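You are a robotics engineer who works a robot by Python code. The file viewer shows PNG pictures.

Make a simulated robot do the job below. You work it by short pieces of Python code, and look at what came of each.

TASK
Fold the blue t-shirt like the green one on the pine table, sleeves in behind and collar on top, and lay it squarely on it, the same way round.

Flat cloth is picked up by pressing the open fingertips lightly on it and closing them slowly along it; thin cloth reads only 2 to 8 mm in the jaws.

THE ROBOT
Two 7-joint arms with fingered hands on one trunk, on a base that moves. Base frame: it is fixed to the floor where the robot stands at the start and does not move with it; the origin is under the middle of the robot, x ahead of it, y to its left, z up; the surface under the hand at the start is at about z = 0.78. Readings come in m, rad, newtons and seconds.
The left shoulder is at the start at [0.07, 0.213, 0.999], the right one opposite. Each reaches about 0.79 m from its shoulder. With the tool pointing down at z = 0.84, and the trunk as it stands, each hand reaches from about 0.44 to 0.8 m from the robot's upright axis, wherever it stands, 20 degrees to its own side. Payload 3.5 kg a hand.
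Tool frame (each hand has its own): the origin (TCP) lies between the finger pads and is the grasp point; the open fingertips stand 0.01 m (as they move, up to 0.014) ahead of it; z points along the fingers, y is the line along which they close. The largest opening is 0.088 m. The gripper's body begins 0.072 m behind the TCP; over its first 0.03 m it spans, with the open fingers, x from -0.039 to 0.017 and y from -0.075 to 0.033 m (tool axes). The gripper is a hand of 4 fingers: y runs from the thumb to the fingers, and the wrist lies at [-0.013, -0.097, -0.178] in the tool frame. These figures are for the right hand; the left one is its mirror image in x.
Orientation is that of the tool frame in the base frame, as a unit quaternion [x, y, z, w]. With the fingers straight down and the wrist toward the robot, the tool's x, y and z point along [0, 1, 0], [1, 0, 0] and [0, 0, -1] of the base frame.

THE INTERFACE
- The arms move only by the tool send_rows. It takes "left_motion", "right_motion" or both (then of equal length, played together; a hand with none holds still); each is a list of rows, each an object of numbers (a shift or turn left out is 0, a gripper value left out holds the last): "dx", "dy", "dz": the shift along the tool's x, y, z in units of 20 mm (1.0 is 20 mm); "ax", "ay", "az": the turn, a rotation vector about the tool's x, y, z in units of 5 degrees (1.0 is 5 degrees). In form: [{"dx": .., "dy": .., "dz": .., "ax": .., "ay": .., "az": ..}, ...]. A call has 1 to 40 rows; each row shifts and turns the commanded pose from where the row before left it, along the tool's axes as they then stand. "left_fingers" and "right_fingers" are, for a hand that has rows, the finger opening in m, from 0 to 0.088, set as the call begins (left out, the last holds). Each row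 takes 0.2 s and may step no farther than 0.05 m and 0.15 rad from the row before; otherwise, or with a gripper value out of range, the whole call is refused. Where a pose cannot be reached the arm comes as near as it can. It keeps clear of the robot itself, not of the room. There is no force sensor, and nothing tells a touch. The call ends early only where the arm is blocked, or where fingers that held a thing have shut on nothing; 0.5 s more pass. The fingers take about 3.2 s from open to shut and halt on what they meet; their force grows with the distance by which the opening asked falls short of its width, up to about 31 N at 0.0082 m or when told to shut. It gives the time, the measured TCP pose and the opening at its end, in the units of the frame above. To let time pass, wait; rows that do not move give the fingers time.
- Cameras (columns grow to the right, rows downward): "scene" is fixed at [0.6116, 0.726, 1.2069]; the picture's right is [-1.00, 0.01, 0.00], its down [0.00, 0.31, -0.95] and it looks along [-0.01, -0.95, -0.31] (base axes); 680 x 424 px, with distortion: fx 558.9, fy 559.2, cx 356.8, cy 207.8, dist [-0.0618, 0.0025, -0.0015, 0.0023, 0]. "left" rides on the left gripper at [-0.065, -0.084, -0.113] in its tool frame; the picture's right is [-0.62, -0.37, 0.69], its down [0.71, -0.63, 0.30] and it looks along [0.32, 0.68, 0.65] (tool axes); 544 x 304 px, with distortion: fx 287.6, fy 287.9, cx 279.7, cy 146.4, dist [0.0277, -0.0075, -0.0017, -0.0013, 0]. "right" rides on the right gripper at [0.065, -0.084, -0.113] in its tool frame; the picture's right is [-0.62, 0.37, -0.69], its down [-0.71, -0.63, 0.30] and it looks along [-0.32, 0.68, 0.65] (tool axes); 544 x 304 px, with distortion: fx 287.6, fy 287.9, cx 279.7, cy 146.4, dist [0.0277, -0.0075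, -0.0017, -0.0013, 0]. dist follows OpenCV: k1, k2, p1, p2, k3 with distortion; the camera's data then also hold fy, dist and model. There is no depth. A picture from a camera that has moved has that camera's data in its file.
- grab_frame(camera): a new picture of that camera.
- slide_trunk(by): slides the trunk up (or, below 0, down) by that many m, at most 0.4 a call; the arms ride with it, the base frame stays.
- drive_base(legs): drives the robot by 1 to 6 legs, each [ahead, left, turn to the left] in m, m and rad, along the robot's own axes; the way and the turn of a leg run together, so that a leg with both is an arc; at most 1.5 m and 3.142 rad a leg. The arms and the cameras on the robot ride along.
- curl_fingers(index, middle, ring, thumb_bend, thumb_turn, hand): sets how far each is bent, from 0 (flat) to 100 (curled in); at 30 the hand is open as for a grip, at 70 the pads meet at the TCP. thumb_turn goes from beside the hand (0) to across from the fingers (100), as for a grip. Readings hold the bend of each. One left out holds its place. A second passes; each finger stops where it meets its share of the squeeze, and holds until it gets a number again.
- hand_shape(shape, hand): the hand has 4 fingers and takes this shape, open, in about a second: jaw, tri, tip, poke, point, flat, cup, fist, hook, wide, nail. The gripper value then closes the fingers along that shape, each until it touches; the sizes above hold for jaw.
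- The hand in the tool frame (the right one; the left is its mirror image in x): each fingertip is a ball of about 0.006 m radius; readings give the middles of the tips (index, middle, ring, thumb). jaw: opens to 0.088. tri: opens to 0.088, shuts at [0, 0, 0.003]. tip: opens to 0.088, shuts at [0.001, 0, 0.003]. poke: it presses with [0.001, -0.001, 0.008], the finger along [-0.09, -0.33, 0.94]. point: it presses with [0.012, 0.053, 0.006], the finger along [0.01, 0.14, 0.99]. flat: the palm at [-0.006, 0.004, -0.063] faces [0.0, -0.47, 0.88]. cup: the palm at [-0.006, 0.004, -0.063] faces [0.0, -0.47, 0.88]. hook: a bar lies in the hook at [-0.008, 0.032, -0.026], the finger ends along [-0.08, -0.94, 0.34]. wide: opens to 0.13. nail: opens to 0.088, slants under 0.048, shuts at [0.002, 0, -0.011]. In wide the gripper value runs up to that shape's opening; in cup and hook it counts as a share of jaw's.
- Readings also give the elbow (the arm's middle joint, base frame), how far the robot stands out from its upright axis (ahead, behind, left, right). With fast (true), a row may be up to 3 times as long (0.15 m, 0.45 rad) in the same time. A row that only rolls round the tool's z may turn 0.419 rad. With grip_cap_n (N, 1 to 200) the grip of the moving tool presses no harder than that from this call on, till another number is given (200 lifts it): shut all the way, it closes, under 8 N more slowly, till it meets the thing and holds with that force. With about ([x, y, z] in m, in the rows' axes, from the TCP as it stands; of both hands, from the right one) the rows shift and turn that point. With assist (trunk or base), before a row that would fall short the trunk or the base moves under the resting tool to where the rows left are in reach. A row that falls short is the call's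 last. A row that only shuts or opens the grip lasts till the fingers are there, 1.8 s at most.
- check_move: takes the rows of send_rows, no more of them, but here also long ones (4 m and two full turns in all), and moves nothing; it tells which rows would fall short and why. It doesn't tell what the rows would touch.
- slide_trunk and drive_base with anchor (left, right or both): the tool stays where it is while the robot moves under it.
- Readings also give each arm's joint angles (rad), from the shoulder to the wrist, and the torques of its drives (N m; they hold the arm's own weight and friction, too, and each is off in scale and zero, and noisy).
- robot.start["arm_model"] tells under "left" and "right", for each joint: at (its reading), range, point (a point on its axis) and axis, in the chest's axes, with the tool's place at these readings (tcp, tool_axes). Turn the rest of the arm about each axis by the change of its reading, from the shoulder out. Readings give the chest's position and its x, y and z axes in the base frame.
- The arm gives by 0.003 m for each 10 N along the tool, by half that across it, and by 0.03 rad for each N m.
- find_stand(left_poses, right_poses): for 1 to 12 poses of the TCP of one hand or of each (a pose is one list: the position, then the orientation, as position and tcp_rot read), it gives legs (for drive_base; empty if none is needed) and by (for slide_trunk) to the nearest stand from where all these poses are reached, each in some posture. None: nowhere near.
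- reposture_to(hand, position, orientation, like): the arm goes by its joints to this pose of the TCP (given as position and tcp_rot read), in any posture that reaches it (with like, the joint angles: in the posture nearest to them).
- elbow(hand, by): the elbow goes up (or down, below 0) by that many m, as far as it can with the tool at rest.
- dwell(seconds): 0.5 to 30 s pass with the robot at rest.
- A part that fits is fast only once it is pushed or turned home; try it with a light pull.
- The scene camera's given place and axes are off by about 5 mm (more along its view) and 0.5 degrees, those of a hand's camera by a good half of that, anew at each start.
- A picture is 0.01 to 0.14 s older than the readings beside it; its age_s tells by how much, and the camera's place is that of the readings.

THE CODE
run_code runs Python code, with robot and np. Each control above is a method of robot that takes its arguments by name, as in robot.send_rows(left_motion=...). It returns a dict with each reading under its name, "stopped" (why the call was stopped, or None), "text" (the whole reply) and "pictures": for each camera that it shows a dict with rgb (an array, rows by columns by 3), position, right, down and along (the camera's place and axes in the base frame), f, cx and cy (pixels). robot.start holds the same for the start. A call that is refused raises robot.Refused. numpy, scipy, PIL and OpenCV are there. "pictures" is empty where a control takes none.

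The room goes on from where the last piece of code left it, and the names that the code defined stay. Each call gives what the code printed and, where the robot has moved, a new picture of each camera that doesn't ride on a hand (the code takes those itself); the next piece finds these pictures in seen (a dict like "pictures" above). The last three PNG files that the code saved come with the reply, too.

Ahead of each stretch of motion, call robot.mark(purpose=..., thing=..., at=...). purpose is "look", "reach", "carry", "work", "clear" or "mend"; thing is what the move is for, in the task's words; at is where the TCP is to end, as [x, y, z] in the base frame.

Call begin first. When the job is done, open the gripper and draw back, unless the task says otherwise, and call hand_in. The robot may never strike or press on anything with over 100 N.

Request:
begin()

```text
The code runs in /workdir/runs/start0.
time_s: 0.0
left_position: [0.498, 0.2552, 0.9987]
left_tcp_rot: [0.708, 0.707, -0.002, -0.003]
left_width: 0.0877
left_shape: jaw
left_bend: [30.0, 30.0, 30.0, 30.0, 97.0]
left_fingertips: [[-0.0054, 0.0497, 0.0017], [0.0086, 0.0496, 0.0026], [0.0231, 0.0502, -0.0003], [-0.0006, -0.0509, 0.0009]]
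left_joint angles: [2.871, -0.323, -0.628, 1.915, -0.737, -0.379, 0.119]
left_joint torques: [8.65, 0.22, -2.5, -4.61, 0.08, 0.38, -0.05]
left_elbow: [0.169, 0.136, 1.2679]
right_position: [0.5288, -0.2344, 1.0062]
right_tcp_rot: [0.71, 0.704, 0.001, 0.0]
right_width: 0.0877
right_shape: jaw
right_bend: [30.0, 30.0, 30.0, 30.0, 97.0]
right_fingertips: [[0.0054, 0.0491, 0.0021], [-0.0085, 0.0502, 0.0033], [-0.0232, 0.0504, 0.0009], [0.0001, -0.05, 0.0012]]
right_joint angles: [2.637, 0.672, 0.916, 1.731, 1.145, -0.257, -0.557]
right_joint torques: [10.37, -3.59, 4.64, -3.56, -0.37, 0.38, -0.01]
right_elbow: [0.2041, -0.379, 1.2051]
trunk travel left (down, up): [-0.562, 0.278]
robot x, y, heading: [0.0005, -0.0001, 0.003]
stands out: [0.59, 0.26, 0.32, 0.46]
chest position: [0.0029, -0.0006, 0.9989]
chest axes: [[1.0, 0.0, -0.0027], [0.0, 1.0, 0.0006], [0.0027, -0.0006, 1.0]]
at 0 s; pictures: scene
```

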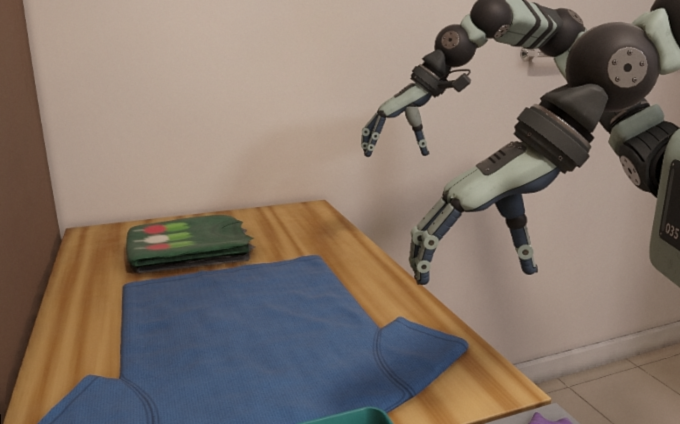

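```python
from PIL import Image
import cv2, json
print(robot.start.keys())
P={}
for c in ['scene','left','right']:
    r=robot.grab_frame(camera=c)
    p=r['pictures'][c]; P[c]=p
    print(c,{k:v for k,v in p.items() if k!='rgb'})
    im=Image.fromarray(p['rgb']); im=im.resize((im.width*2,im.height*2),Image.LANCZOS); im.save(f'{c}0.png')
print(json.dumps(robot.start['arm_model']))
```

```text
dict_keys(['stopped', 'text', 'time_s', 'left_position', 'left_tcp_rot', 'left_width', 'left_shape', 'left_bend', 'left_fingertips', 'left_joint angles', 'left_joint torques', 'left_elbow', 'right_position', 'right_tcp_rot', 'right_width', 'right_shape', 'right_bend', 'right_fingertips', 'right_joint angles', 'right_joint torques', 'right_elbow', 'trunk travel left (down, up)', 'robot x, y, heading', 'stands out', 'chest position', 'chest axes', 'pictures', 'arm_model'])
scene {'position': array([0.6116, 0.726 , 1.2069]), 'right': array([-0.9999,  0.0118,  0.    ]), 'down': array([ 0.0037,  0.314 , -0.9494]), 'along': array([-0.0112, -0.9494, -0.314 ]), 'f': 558.9, 'cx': 356.8, 'cy': 207.8, 'fy': 559.2, 'dist': array([-0.0618,  0.0025, -0.0015,  0.0023,  0.    ]), 'model': 'radial', 'age_s': 0.051}
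left {'position': array([0.4142, 0.1914, 1.1126]), 'right': array([-0.3752, -0.6199, -0.6891]), 'down': array([-0.6305,  0.7157, -0.3004]), 'along': array([ 0.6795,  0.3218, -0.6594]), 'f': 287.6, 'cx': 279.7, 'cy': 146.4, 'fy': 287.9, 'dist': array([ 0.0277, -0.0075, -0.0017, -0.0013,  0.    ]), 'model': 'radial', 'age_s': 0.038}
right {'position': array([ 0.4455, -0.1696,  1.1184]), 'right': array([ 0.3615, -0.6239,  0.6929]), 'down': array([-0.636 , -0.7084, -0.3061]), 'along': array([ 0.6818, -0.3301, -0.6529]), 'f': 287.6, 'cx': 279.7, 'cy': 146.4, 'fy': 287.9, 'dist': array([ 0.0277, -0.0075, -0.0017, -0.0013,  0.    ]), 'model': 'radial', 'age_s': 0.047}
{"left": {"at": [2.87107, -0.32219, -0.62867, 1.91428, -0.73583, -0.37874, 0.11886], "range": [[-1.15192, 2.96706], [-0.40143, 2.56563], [-2.56563, 2.56563], [0.03491, 2.51327], [-1.46608, 1.46608], [-2.00713, 2.00713], [-3.00197, 3.00197]], "point": [[0.0673, 0.146, 0.0003], [0.0673, 0.2135, 0.0002], [0.0895, 0.1855, 0.0812], [0.1654, 0.1363, 0.2692], [0.3346, 0.2731, 0.2182], [0.3961, 0.2697, 0.1804], [0.4292, 0.2696, 0.1364]], "axis": [[0.0, -1.0, 0.0006], [-0.9643, 0.0002, 0.2647], [-0.2511, 0.3161, -0.9149], [-0.4993, 0.7674, 0.4022], [0.5157, -0.1098, 0.8497], [-0.0972, -0.9928, -0.0693], [-0.6002, 0.003, 0.7998]], "slides": [false, false, false, false, false, false, false], "tcp": [0.4926, 0.2566, 0.0024], "tool_axes": [[0.0024, 1.0, -0.0019], [1.0, -0.0024, -0.002], [-0.002, -0.0019, -1.0]]}, "right": {"at": [2.63807, 0.67178, 0.91577, 1.73084, 1.14476, -0.25621, -0.55606], "range": [[-1.15192, 2.96706], [-0.40143, 2.56563], [-2.56563, 2.56563], [0.03491, 2.51327], [-1.46608, 1.46608], [-2.00713, 2.00713], [-3.00197, 3.00197]], "point": [[0.0673, -0.1448, 0.0004], [0.0673, -0.2123, 0.0005], [0.1006, -0.2674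, 0.0613], [0.2005, -0.3779, 0.2072], [0.3703, -0.235, 0.2339], [0.4251, -0.2452, 0.1878], [0.4585, -0.2455, 0.1441]], "axis": [[0.0, -1.0, 0.0006], [0.8772, -0.0003, -0.4802], [0.3758, -0.622, 0.6869], [-0.5135, 0.4773, 0.7131], [-0.4939, 0.5151, -0.7005], [-0.4267, -0.8455, -0.3209], [0.6077, -0.0053, -0.7941]], "slides": [false, false, false, false, false, false, false], "tcp": [0.5234, -0.2334, 0.0107], "tool_axes": [[0.009, 1.0, 0.0002], [0.9999, -0.009, 0.0074], [0.0074, 0.0001, -1.0]]}}
at 0 s; pictures: scene0.png, left0.png, right0.png
```

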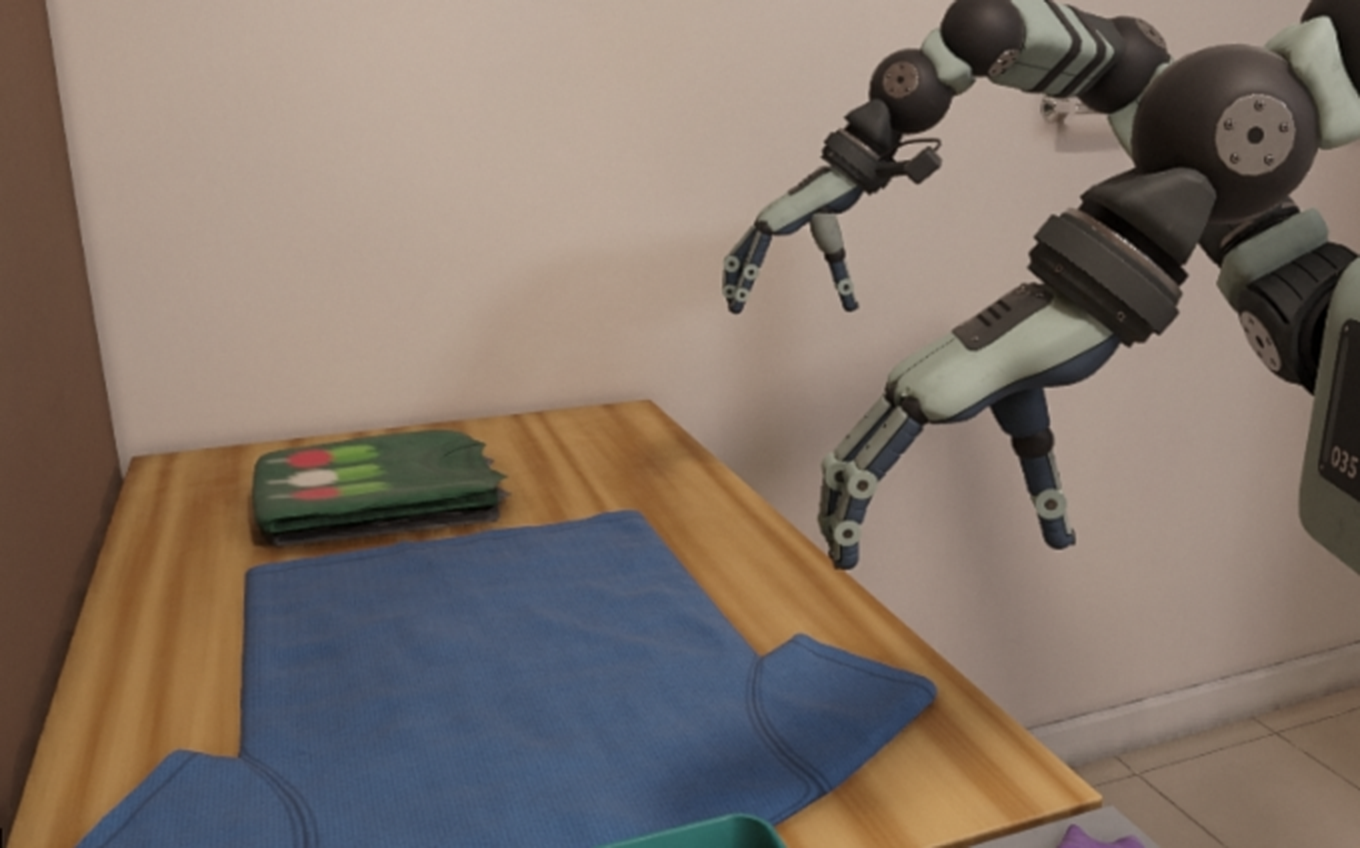

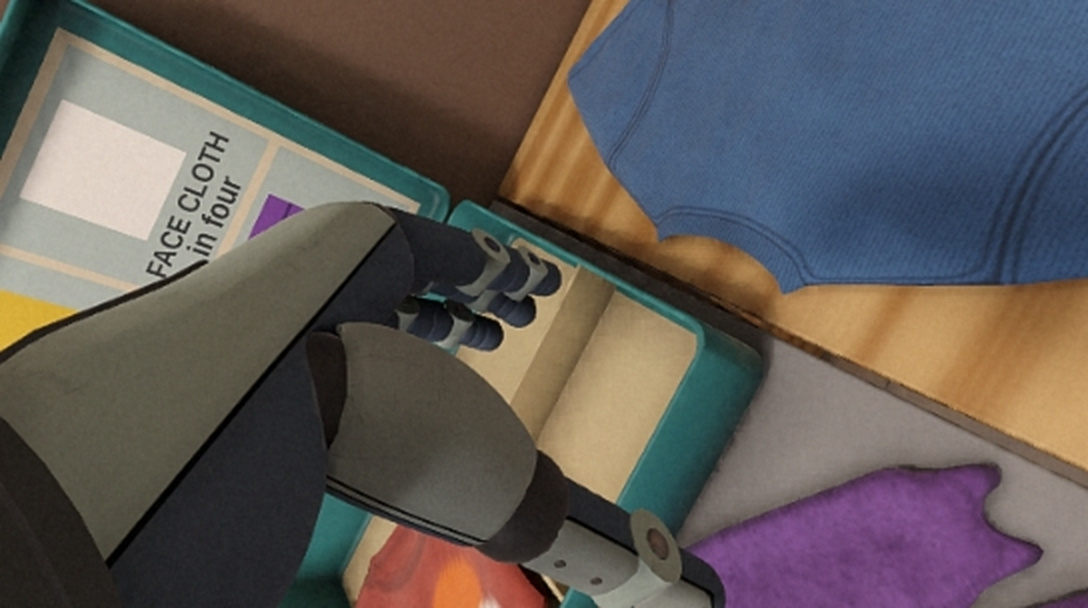

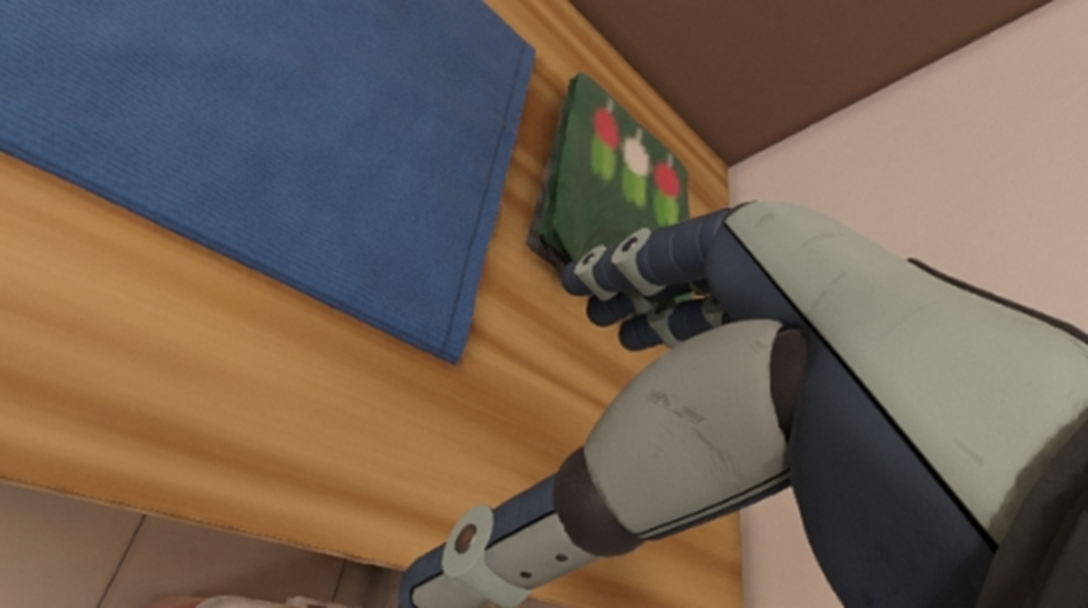

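```python
def Kd(p):
    K=np.array([[p['f'],0,p['cx']],[0,p.get('fy',p['f']),p['cy']],[0,0,1.]])
    return K,np.array(p.get('dist',np.zeros(5)),float)
def Rm(p): return np.array([p['right'],p['down'],p['along']],float)
def proj(p,X):
    X=np.atleast_2d(np.array(X,float)); c=(X-np.array(p['position']))@Rm(p).T
    K,d=Kd(p); z=c[:,2]; x=c[:,0]/z; y=c[:,1]/z; r2=x*x+y*y
    k=1+d[0]*r2+d[1]*r2*r2+d[4]*r2**3
    xd=x*k+2*d[2]*x*y+d[3]*(r2+2*x*x); yd=y*k+d[2]*(r2+2*y*y)+2*d[3]*x*y
    uv=np.stack([K[0,0]*xd+K[0,2],K[1,1]*yd+K[1,2]],1)
    uv[(z<=0.01)|(r2>2.5)]=-1e4
    return uv
def ray(p,u,v):
    K,d=Kd(p); n=cv2.undistortPoints(np.array([[[u,v]]],float),K,d)[0,0]
    r=Rm(p).T@np.array([n[0],n[1],1.]); return r/np.linalg.norm(r)
def hit(p,u,v,z=0.78):
    r=ray(p,u,v); o=np.array(p['position']); return o+r*(z-o[2])/r[2]
def tri(obs):
    A=np.zeros((3,3));b=np.zeros(3)
    for p,u,v in obs:
        r=ray(p,u,v);M=np.eye(3)-np.outer(r,r);A+=M;b+=M@np.array(p['position'])
    X=np.linalg.solve(A,b)
    return X,[np.linalg.norm(np.cross(X-np.array(p['position']),ray(p,u,v))) for p,u,v in obs]
def ortho(p,z=0.78,xr=(0.25,1.15),yr=(-0.9,0.5),s=900,grid=True):
    # picture: up = +x, left = +y
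    H=int((xr[1]-xr[0])*s);W=int((yr[1]-yr[0])*s)
    xs=xr[1]-(np.arange(H)+.5)/s; ys=yr[1]-(np.arange(W)+.5)/s
    XX,YY=np.meshgrid(xs,ys,indexing='ij')
    uv=proj(p,np.stack([XX.ravel(),YY.ravel(),np.full(XX.size,z)],1)).astype(np.float32)
    im=cv2.remap(p['rgb'],uv[:,0].reshape(H,W),uv[:,1].reshape(H,W),cv2.INTER_CUBIC)
    if grid:
        ov=im.copy()
        for x in np.arange(np.ceil(xr[0]*10)/10,xr[1],0.1):
            r=int((xr[1]-x)*s); cv2.line(ov,(0,r),(W,r),(255,255,255),1); cv2.putText(im,f'{x:.1f}',(2,r-2),0,0.45,(255,255,0),1); cv2.putText(ov,f'{x:.1f}',(2,r-2),0,0.45,(255,255,0),1)
        for y in np.arange(np.ceil(yr[0]*10)/10,yr[1],0.1):
            c=int((yr[1]-y)*s); cv2.line(ov,(c,0),(c,H),(255,255,255),1); cv2.putText(im,f'{y:.1f}',(c+2,12),0,0.45,(255,255,0),1); cv2.putText(ov,f'{y:.1f}',(c+2,12),0,0.45,(255,255,0),1)
        im=cv2.addWeighted(im,0.7,ov,0.3,0)
    return im
def save(a,n,k=1):
    im=Image.fromarray(a)
    if k!=1: im=im.resize((int(im.width*k),int(im.height*k)),Image.LANCZOS)
    im.save(n)
for c in P: save(ortho(P[c]),f'o_{c}.png')
```

```text
at 0 s; pictures: o_scene.png, o_left.png, o_right.png
```

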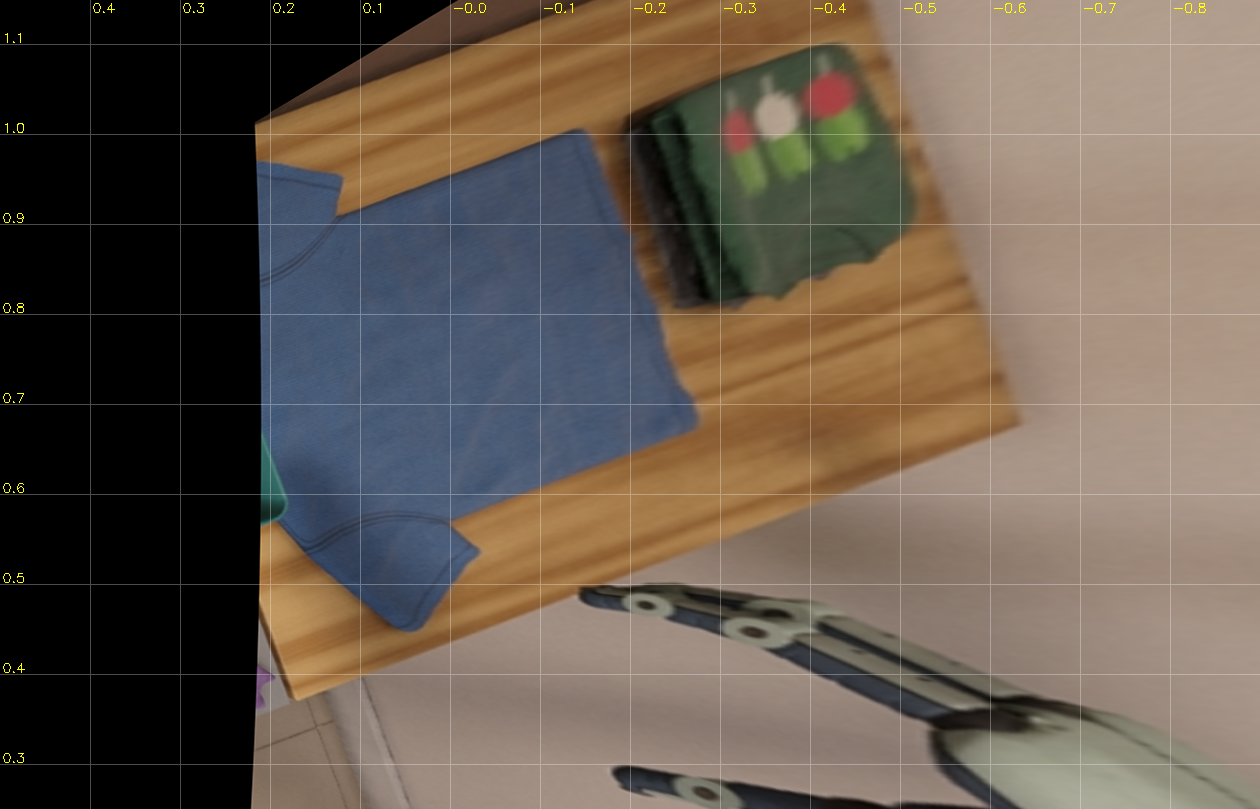

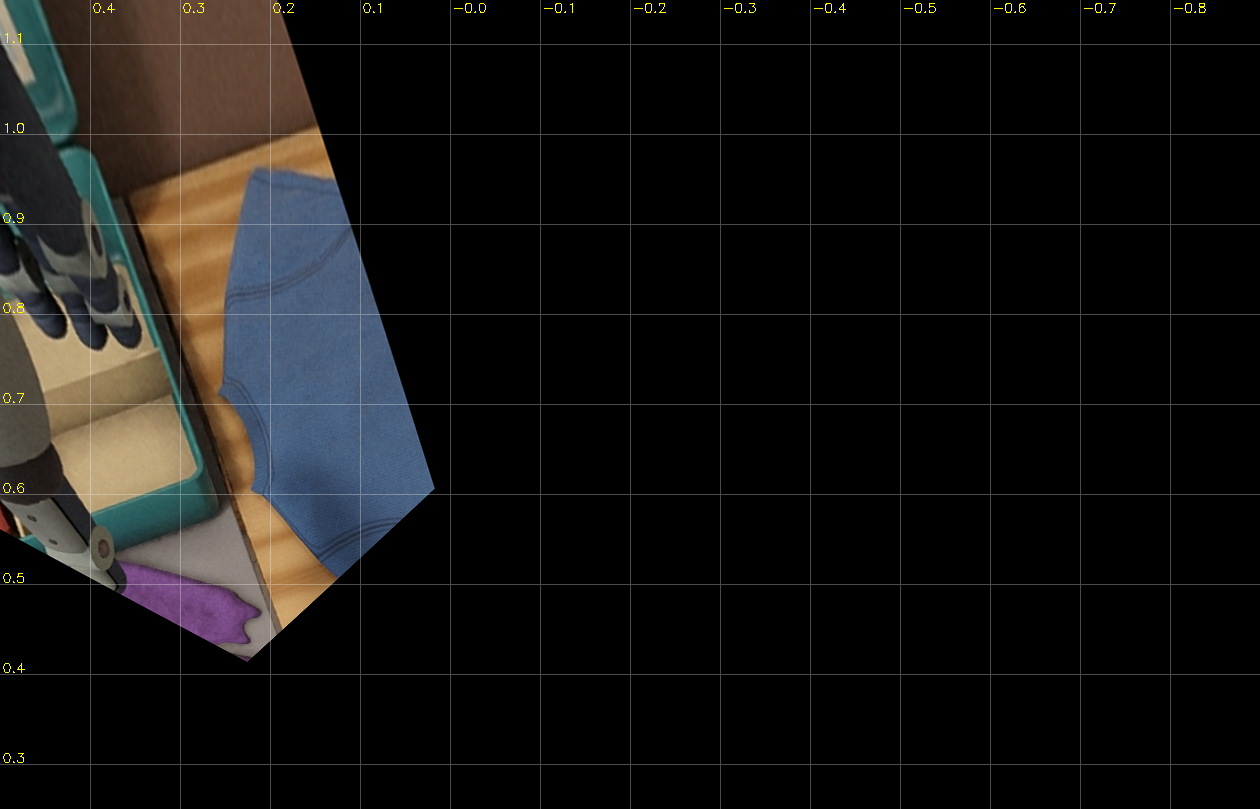

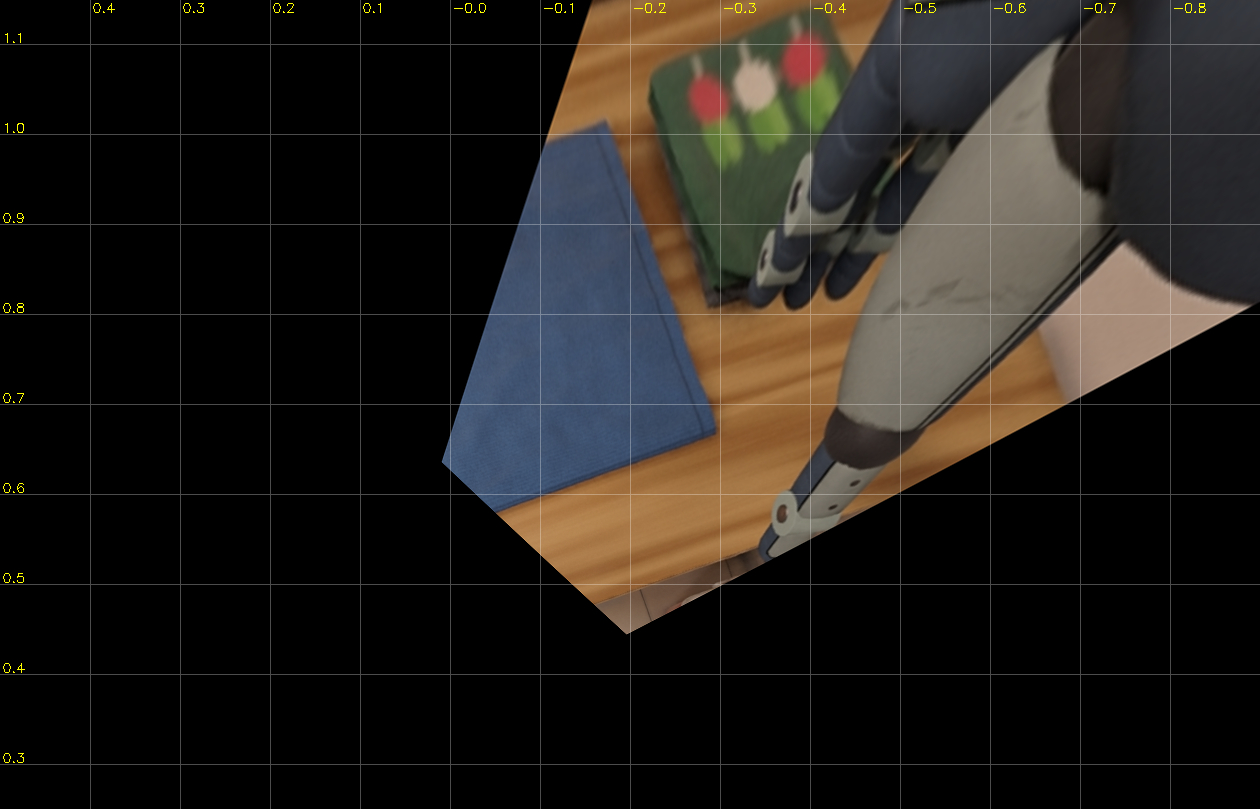

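```python
def avg(c,n=8):
    ims=[];
    for i in range(n):
        p=robot.grab_frame(camera=c)['pictures'][c]; ims.append(p['rgb'].astype(float))
    p=dict(p); p['rgb']=np.clip(np.mean(ims,0)+.5,0,255).astype(np.uint8); return p
for c in P: P[c]=avg(c)
P0=dict(P)
def crop(p,u0,v0,u1,v1,k,name,gam=1.0):
    a=p['rgb'][v0:v1,u0:u1]
    a=(255*(a/255.)**gam).astype(np.uint8)
    a=cv2.resize(a,None,fx=k,fy=k,interpolation=cv2.INTER_CUBIC)
    st=10 if k>=5 else 20 if k>=3 else 50
    for u in range((u0//st+1)*st,u1,st):
        x=int((u-u0+.5)*k); cv2.line(a,(x,0),(x,8),(255,255,0),1); cv2.putText(a,str(u),(x-12,20),0,0.4,(255,255,0),1)
    for v in range((v0//st+1)*st,v1,st):
        y=int((v-v0+.5)*k); cv2.line(a,(0,y),(8,y),(255,255,0),1); cv2.putText(a,str(v),(10,y+4),0,0.4,(255,255,0),1)
    Image.fromarray(a).save(name)
crop(P['scene'],110,200,270,290,8,'a.png',0.6)
crop(P['right'],240,10,380,160,7,'b.png',0.6)
```

```text
at 0 s; pictures: a.png, b.png
```

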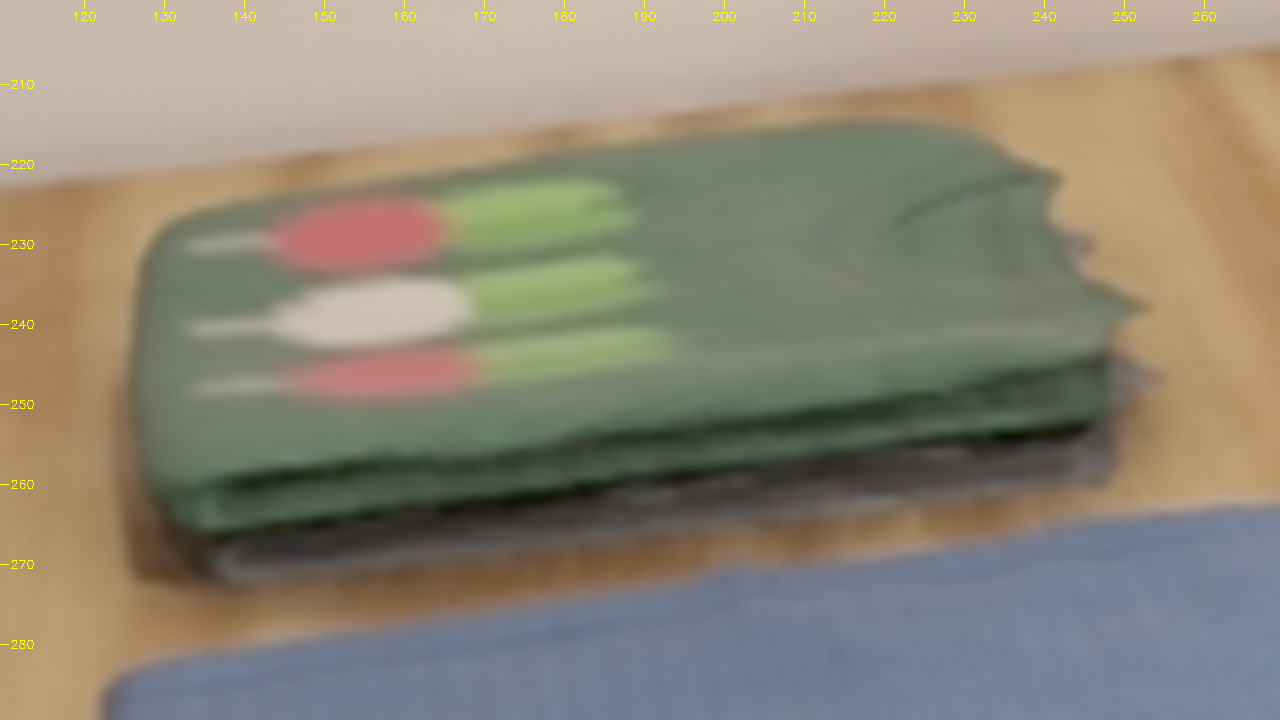

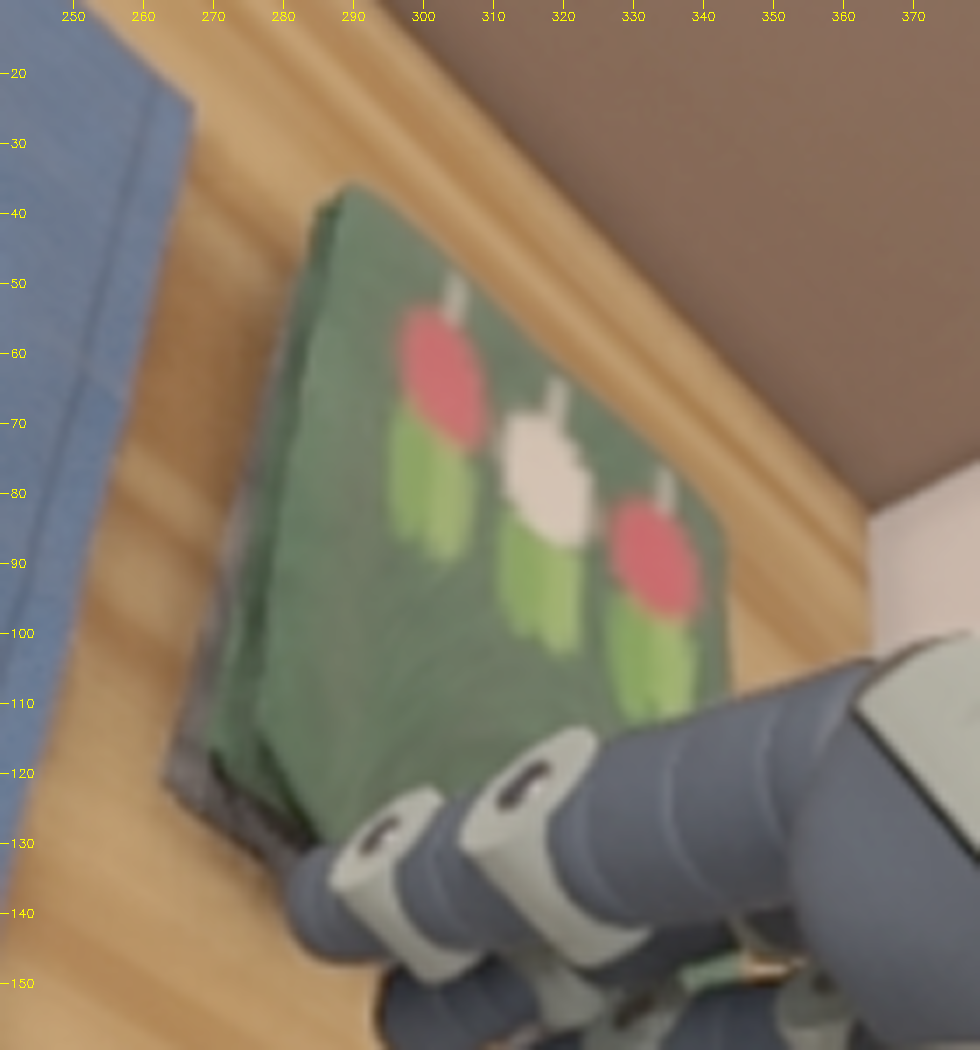

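```python
crop(P['right'],0,220,260,304,5,'a.png',0.6)
crop(P['scene'],480,250,680,424,5,'b.png',0.7)
crop(P['left'],270,0,544,200,4,'c.png',0.7)
for uv in [(80,302),(130,300),(175,303),(0,303),(0,242),(200,288),(72,260)]:
    print(uv,hit(P['right'],*uv,z=0).round(3),hit(P['right'],*uv,z=0.3).round(3))
print('radish white',tri([(P['scene'],156,238.5),(P['right'],317.5,78)]))
print('radish red L',tri([(P['scene'],157,246),(P['right'],302.5,63.5)]))
print('radish red R',tri([(P['scene'],154,229),(P['right'],333,89.5)]))
print('hem far',tri([(P['scene'],122.5,284),(P['right'],267.3,24.5)]))
print('hem near',tri([(P['scene'],318.5,255.5),(P['right'],229,181.5)]))
print('corner far right',tri([(P['scene'],66,228.5),(P['right'],364,83)]))
for uv in [(520,384),(680,339)]: print('skirting',hit(P['scene'],*uv,z=0))
```

```text
(80, 302) [ 0.529 -0.414  0.   ] [ 0.507 -0.349  0.3  ]
(130, 300) [ 0.599 -0.536  0.   ] [ 0.558 -0.438  0.3  ]
(175, 303) [ 0.664 -0.68   0.   ] [ 0.605 -0.543  0.3  ]
(0, 303) [ 0.445 -0.258  0.   ] [ 0.445 -0.234  0.3  ]
(0, 242) [ 0.549 -0.145  0.   ] [ 0.521 -0.151  0.3  ]
(200, 288) [ 0.751 -0.738  0.   ] [ 0.669 -0.586  0.3  ]
(72, 260) [ 0.602 -0.314  0.   ] [ 0.56  -0.275  0.3  ]
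radish white (array([ 1.00910776, -0.32571519,  0.79940327]), [np.float64(0.004856265245603413), np.float64(0.004856265245603219)])
radish red L (array([ 0.99039975, -0.27678206,  0.80226275]), [np.float64(0.004190856629769865), np.float64(0.004190856629769978)])
radish red R (array([ 1.02892709, -0.37363559,  0.8025693 ]), [np.float64(0.0052624809196695444), np.float64(0.005262480919669575)])
hem far (array([ 1.02279097, -0.17233128,  0.77134843]), [np.float64(0.0041485536291330305), np.float64(0.004148553629133132)])
hem near (array([ 0.67691203, -0.30115271,  0.76834497]), [np.float64(0.0013968355123463116), np.float64(0.0013968355123463406)])
corner far right (array([ 1.28567399, -0.49297321,  0.76242045]), [np.float64(0.00801533839277751), np.float64(0.008015338392777065)])
skirting [ 0.01509185 -0.92893438  0.        ]
skirting [-0.72544383 -1.20238568  0.        ]
at 0 s; pictures: a.png, b.png, c.png
```

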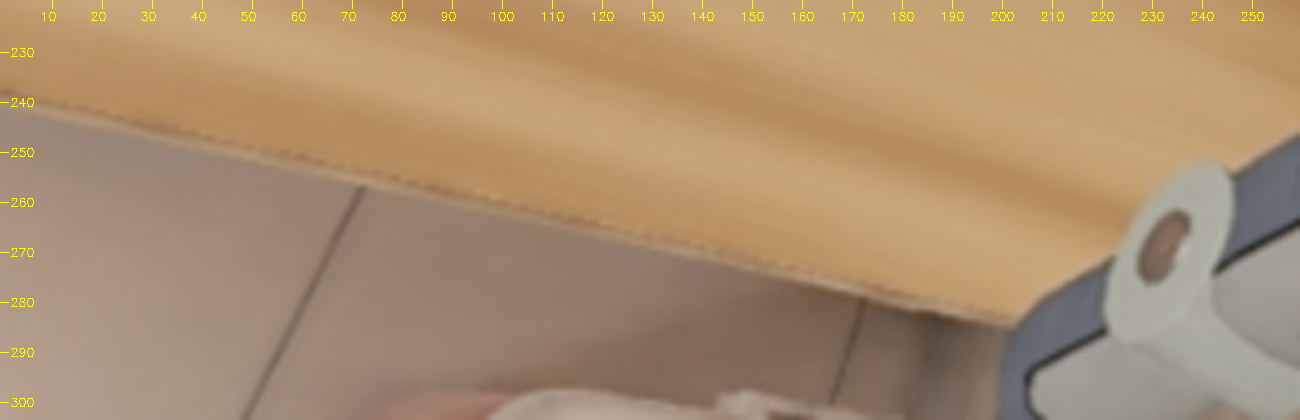

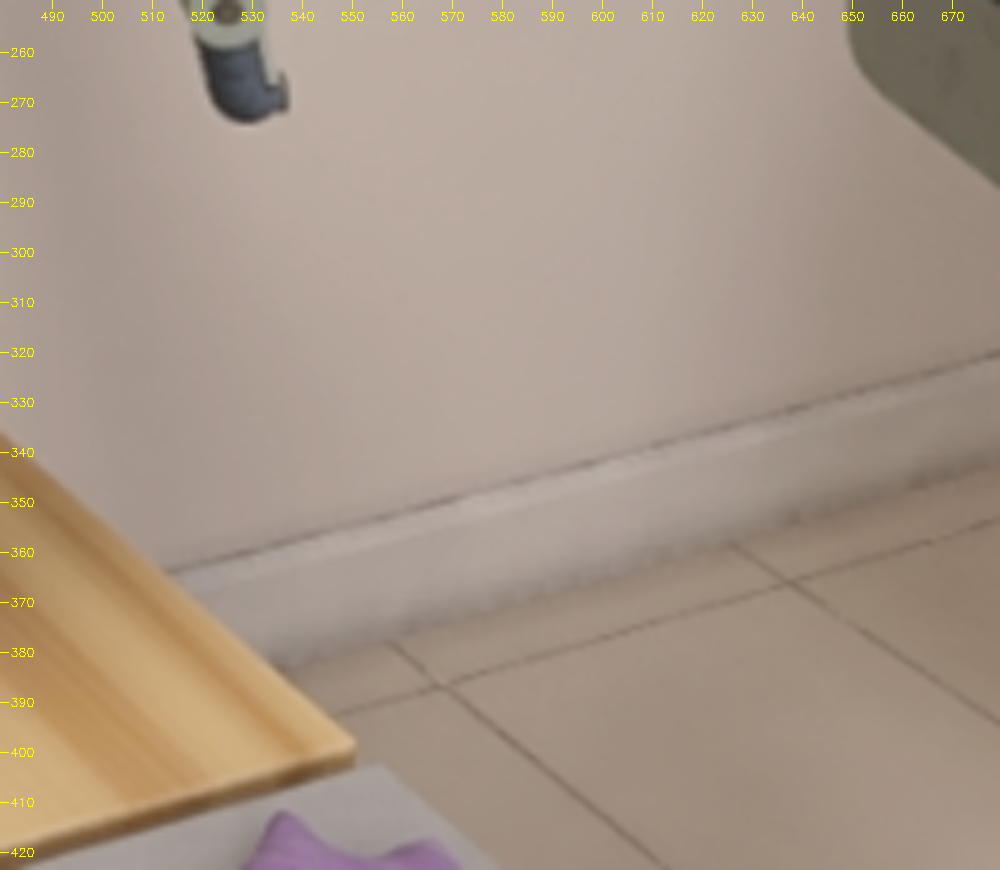

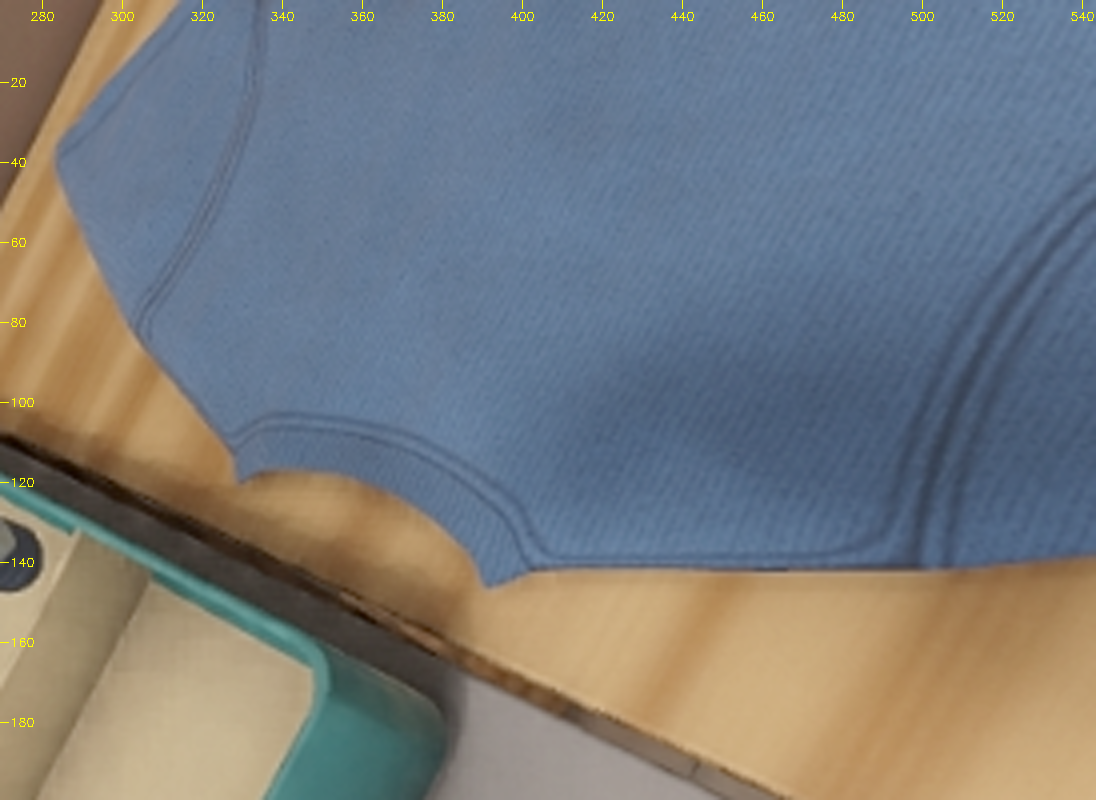

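```python
from scipy.spatial.transform import Rotation as Rot, Slerp
from scipy.optimize import least_squares
AM=robot.start['arm_model']
def fk(h,q):
    m=AM[h]; R=np.eye(3); t=np.zeros(3); pts=[]
    for i in range(7):
        a=np.array(m['axis'][i]); a=a/np.linalg.norm(a); p=np.array(m['point'][i])
        pts.append(R@p+t)
        Ri=Rot.from_rotvec(a*(q[i]-m['at'][i])).as_matrix(); ti=p-Ri@p
        t=R@ti+t; R=R@Ri
    return R@np.array(m['tcp'])+t, R@np.array(m['tool_axes']).T, np.array(pts)
def ik(h,p,R,q0=None,tries=1,marg=0.03):
    m=AM[h]; lo=np.array(m['range'])[:,0]+marg; hi=np.array(m['range'])[:,1]-marg
    best=None
    for k in range(tries):
        qs=np.clip(np.array(m['at'] if q0 is None else q0),lo+1e-4,hi-1e-4) if k==0 else lo+(hi-lo)*np.random.rand(7)
        def f(q):
            pp,RR,_=fk(h,q); return np.r_[pp-p,0.2*Rot.from_matrix(RR@R.T).as_rotvec(),0.0005*(q-qs)]
        s=least_squares(f,qs,bounds=(lo,hi),max_nfev=60)
        e=np.linalg.norm(s.fun[:6])
        if best is None or e<best[0]: best=(e,s.x)
        if e<5e-4: break
    return best
R0=np.array([[0,1,0],[1,0,0],[0,0,-1.]]).T
def Rz(a): return Rot.from_euler('z',a,degrees=True).as_matrix()
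def ori(yaw,pitch=0,roll=0):
    # yaw: base heading of tool y; pitch>0: fingers point ahead; roll>0: fingers point to the left
    return Rz(yaw)@Rot.from_euler('y',-pitch,degrees=True).as_matrix()@Rot.from_euler('x',roll,degrees=True).as_matrix()@R0
S=dict(robot.start)
def pose(h,s=None):
    s=s or S
    return np.array(s[h+'_position'],float),Rot.from_quat(s[h+'_tcp_rot']).as_matrix()
CMD={h:pose(h) for h in ['left','right']}
def rows_from(start,poses):
    p,R=start; out=[]
    for p2,R2 in poses:
        d=R.T@(p2-p)/0.02; a=Rot.from_matrix(R.T@R2).as_rotvec()/np.radians(5)
        out.append(dict(zip(['dx','dy','dz','ax','ay','az'],[round(float(x),4) for x in np.r_[d,a]]))); p,R=p2,R2
    return out
def ease(n,k=0.5):
    t=np.arange(1,n+1)/n; return (1-k)*t+k*(0.5-0.5*np.cos(np.pi*t))
def line(a,b,n,k=0.5,via=None):
    sl=Slerp([0,1],Rot.from_matrix([a[1],b[1]])); out=[]
    for t in np.clip(ease(n,k),0,1):
        if via is None: p=a[0]*(1-t)+b[0]*t
        else: p=(1-t)**2*a[0]+2*t*(1-t)*np.array(via)+t*t*b[0]
        out.append((p,sl(t).as_matrix()))
    return out
def show(r):
    global S
    S=dict(S); S.update({k:v for k,v in r.items() if k!='pictures'})
    print('t',r['time_s'],'stopped',r['stopped'],'base',r['robot x, y, heading'],'chest z',r['chest position'][2],'out',r['stands out'])
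    for h in ['left','right']:
        p,R=pose(h,r); e=p-CMD[h][0]
        print(h,p.round(4),'err mm',(e*1000).round(1),'rot err',np.degrees(Rot.from_matrix(R@CMD[h][1].T).as_rotvec()).round(1),'w',r[h+'_width'],'q',r[h+'_joint angles'],'tq',r[h+'_joint torques'])
def send(L=None,R=None,lf=None,rf=None,check=False,**kw):
    a={}
    if L is not None: a['left_motion']=rows_from(CMD['left'],L)
    if R is not None: a['right_motion']=rows_from(CMD['right'],R)
    if check: return robot.check_move(**a)
    if lf is not None: a['left_fingers']=lf
    if rf is not None: a['right_fingers']=rf
    r=robot.send_rows(**a,**kw)
    if L is not None: CMD['left']=L[-1]
    if R is not None: CMD['right']=R[-1]
    show(r); return r
def sync():
    for h in CMD: CMD[h]=pose(h)
look=(np.array([0.40,-0.38,1.04]),ori(0,-32))
r=send(R=line(CMD['right'],look,8),check=True); print(r['text'])
TH=np.radians(21.0)
def T(u,v,z=0): return np.array([u*np.cos(TH)-v*np.sin(TH),u*np.sin(TH)+v*np.cos(TH),z])
def iT(p): return np.array([p[0]*np.cos(TH)+p[1]*np.sin(TH),-p[0]*np.sin(TH)+p[1]*np.cos(TH),p[2]])
def q7(p,R): return [float(x) for x in np.r_[p,Rot.from_matrix(R).as_quat()]]
r=robot.find_stand(left_poses=[q7(T(0.95,-0.18,0.79),ori(21))],right_poses=[q7(T(0.87,-0.48,0.79),ori(21))]); print(r['text'])
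```

```text
every row is in reach
right fingertips at the last pose, as now bent (base frame): [[0.439, -0.375, 1.013], [0.44, -0.389, 1.012], [0.441, -0.403, 1.014], [0.356, -0.379, 1.066]]
legs: [[0.3, -0.15, 0.0]]
by: 0.0
at 0 s; pictures: scene
```

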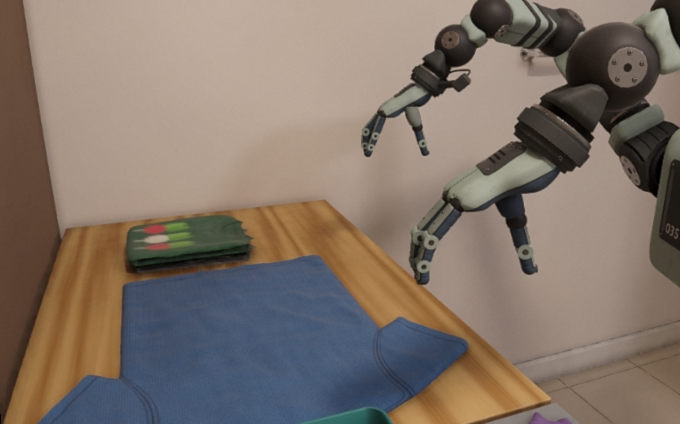

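```python
for uu in [1.0,1.1,1.25]:
    r=robot.find_stand(left_poses=[q7(T(uu,-0.18,0.85),ori(21))]); print(uu,r['text'])
robot.mark(purpose='look',thing='the floor in front of the pine table',at=[float(x) for x in look[0]])
r=send(R=line(CMD['right'],look,8))
P1=avg('right',4); save(P1['rgb'],'a.png',2.2)
save(ortho(P1,z=0,xr=(-0.3,1.0),yr=(-1.1,0.5),s=700),'b.png')
```

```text
1.0 legs: [[0.3, -0.15, 0.0], [0.0, 0.0, -0.524]]
by: 0.0
1.1 legs: None
by: None
1.25 legs: None
by: None
t 2.9 stopped None base [0.0005, -0.0001, 0.003] chest z 0.9988 out [0.56, 0.26, 0.32, 0.44]
left [0.4983 0.255  0.9985] err mm [ 0.3 -0.2 -0.2] rot err [-0.1  0.1  0. ] w 0.0877 q [2.869, -0.321, -0.628, 1.911, -0.735, -0.38, 0.12] tq [8.78, 0.34, -2.59, -4.59, 0.06, 0.39, -0.05]
right [ 0.3986 -0.3798  1.0399] err mm [-1.4  0.2 -0.1] rot err [ 0.1  0.  -0.1] w 0.0877 q [2.915, 0.403, 0.096, 1.426, 1.22, -1.133, -1.216] tq [8.66, -5.55, 2.42, -4.92, -0.08, -0.02, -0.11]
at 3 s; pictures: scene, a.png, b.png
```

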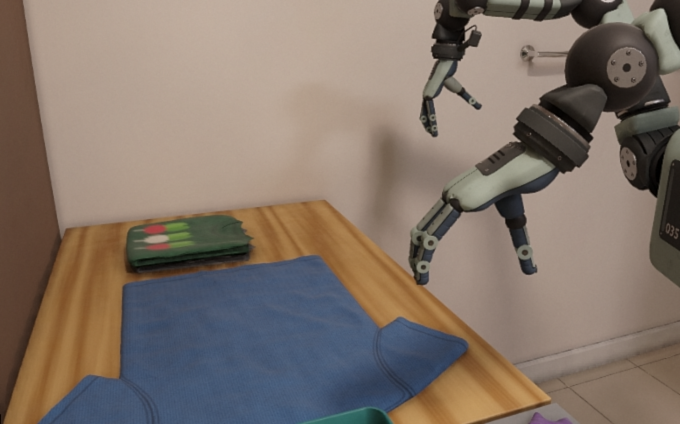

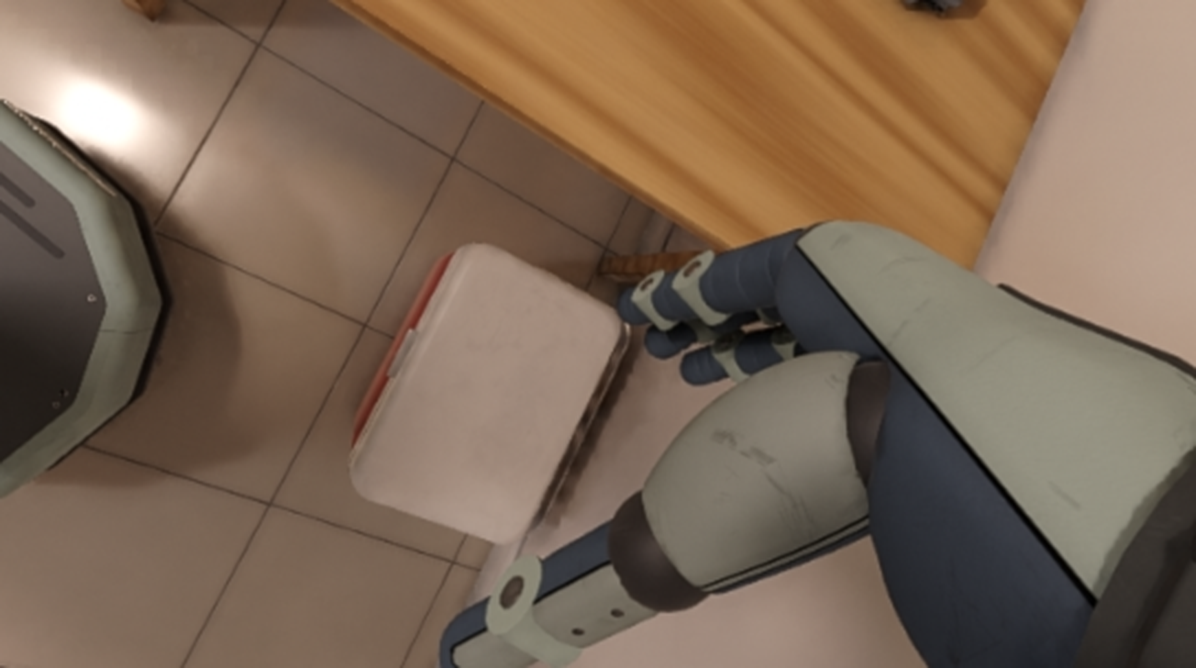

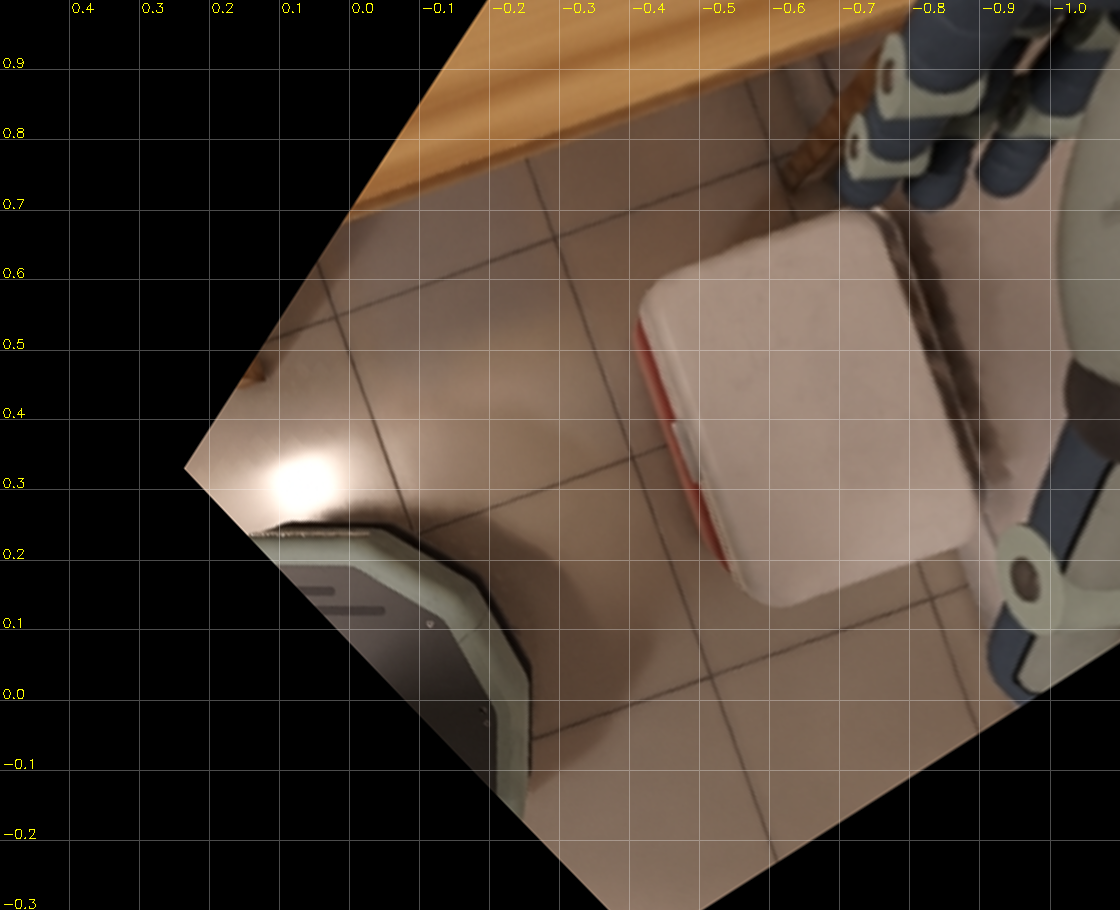

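```python
def gray(a): return cv2.cvtColor(a,cv2.COLOR_RGB2GRAY).astype(np.float32)
def hp(a,s=12): return cv2.GaussianBlur(a,(0,0),1.5)-cv2.GaussianBlur(a,(0,0),s)
xr=(0.50,0.85);yr=(-0.70,-0.2)
A=ortho(P0['right'],0.775,xr,yr,1200);B=ortho(P1,0.775,xr,yr,1200);C=ortho(P0['scene'],0.775,xr,yr,1200)
save(np.hstack([A,B]),'a.png')
def edge_pts(p,a,b,n=20,w=5,ch=None):
    g=p['rgb'].astype(np.float32); out=[]
    a=np.array(a,float);b=np.array(b,float);d=(b-a)/np.linalg.norm(b-a);nn=np.array([-d[1],d[0]])
    for t in np.linspace(0,1,n):
        c=a+(b-a)*t; s=np.arange(-w,w+.01,0.25); pts=(c+s[:,None]*nn).astype(np.float32)
        v=cv2.remap(g,pts[:,0][None],pts[:,1][None],cv2.INTER_CUBIC)[0]
        f=(v[:,0]-v[:,2])/(v.sum(1)+1) if ch is None else v[:,ch]
        k=np.abs(np.gradient(cv2.GaussianBlur(f[None],(0,0),2)[0])).argmax(); out.append(pts[k])
    return np.array(out)
def fitline(p,pts,z):
    X=np.array([hit(p,u,v,z) for u,v in pts])[:,:2]; c=X.mean(0); d=np.linalg.svd(X-c)[2][0]
    n=np.array([d[1],-d[0]]); n*=np.sign(n[0]) if abs(n[0])>abs(n[1]) else np.sign(n[1])
    return np.degrees(np.arctan2(n[1],n[0])).round(2),c.round(4),np.std((X-c)@n).round(4)
e0=edge_pts(P0['right'],(3,239),(195,284)); e1=edge_pts(P1,(160,4),(320,107)); es=edge_pts(P0['scene'],(328,202),(400,266)); es2=edge_pts(P0['scene'],(470,328),(546,395))
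for z in [0.76,0.77,0.78,0.79]:
    print(z,fitline(P0['right'],e0,z),fitline(P1,e1,z),fitline(P0['scene'],np.r_[es,es2],z))
```

```text
0.76 (np.float64(19.35), array([ 0.5094, -0.2419]), np.float64(0.0005)) (np.float64(19.45), array([ 0.5401, -0.3278]), np.float64(0.0016)) (np.float64(20.91), array([ 0.4895, -0.1964]), np.float64(0.0014))
0.77 (np.float64(19.35), array([ 0.5076, -0.2399]), np.float64(0.0005)) (np.float64(19.45), array([ 0.5365, -0.3275]), np.float64(0.0016)) (np.float64(20.91), array([ 0.4922, -0.1757]), np.float64(0.0014))
0.78 (np.float64(19.35), array([ 0.5058, -0.2378]), np.float64(0.0005)) (np.float64(19.45), array([ 0.5328, -0.3272]), np.float64(0.0015)) (np.float64(20.91), array([ 0.495 , -0.1551]), np.float64(0.0013))
0.79 (np.float64(19.35), array([ 0.504 , -0.2358]), np.float64(0.0005)) (np.float64(19.45), array([ 0.5292, -0.3269]), np.float64(0.0015)) (np.float64(20.91), array([ 0.4977, -0.1345]), np.float64(0.0013))
at 3 s; pictures: a.png
```

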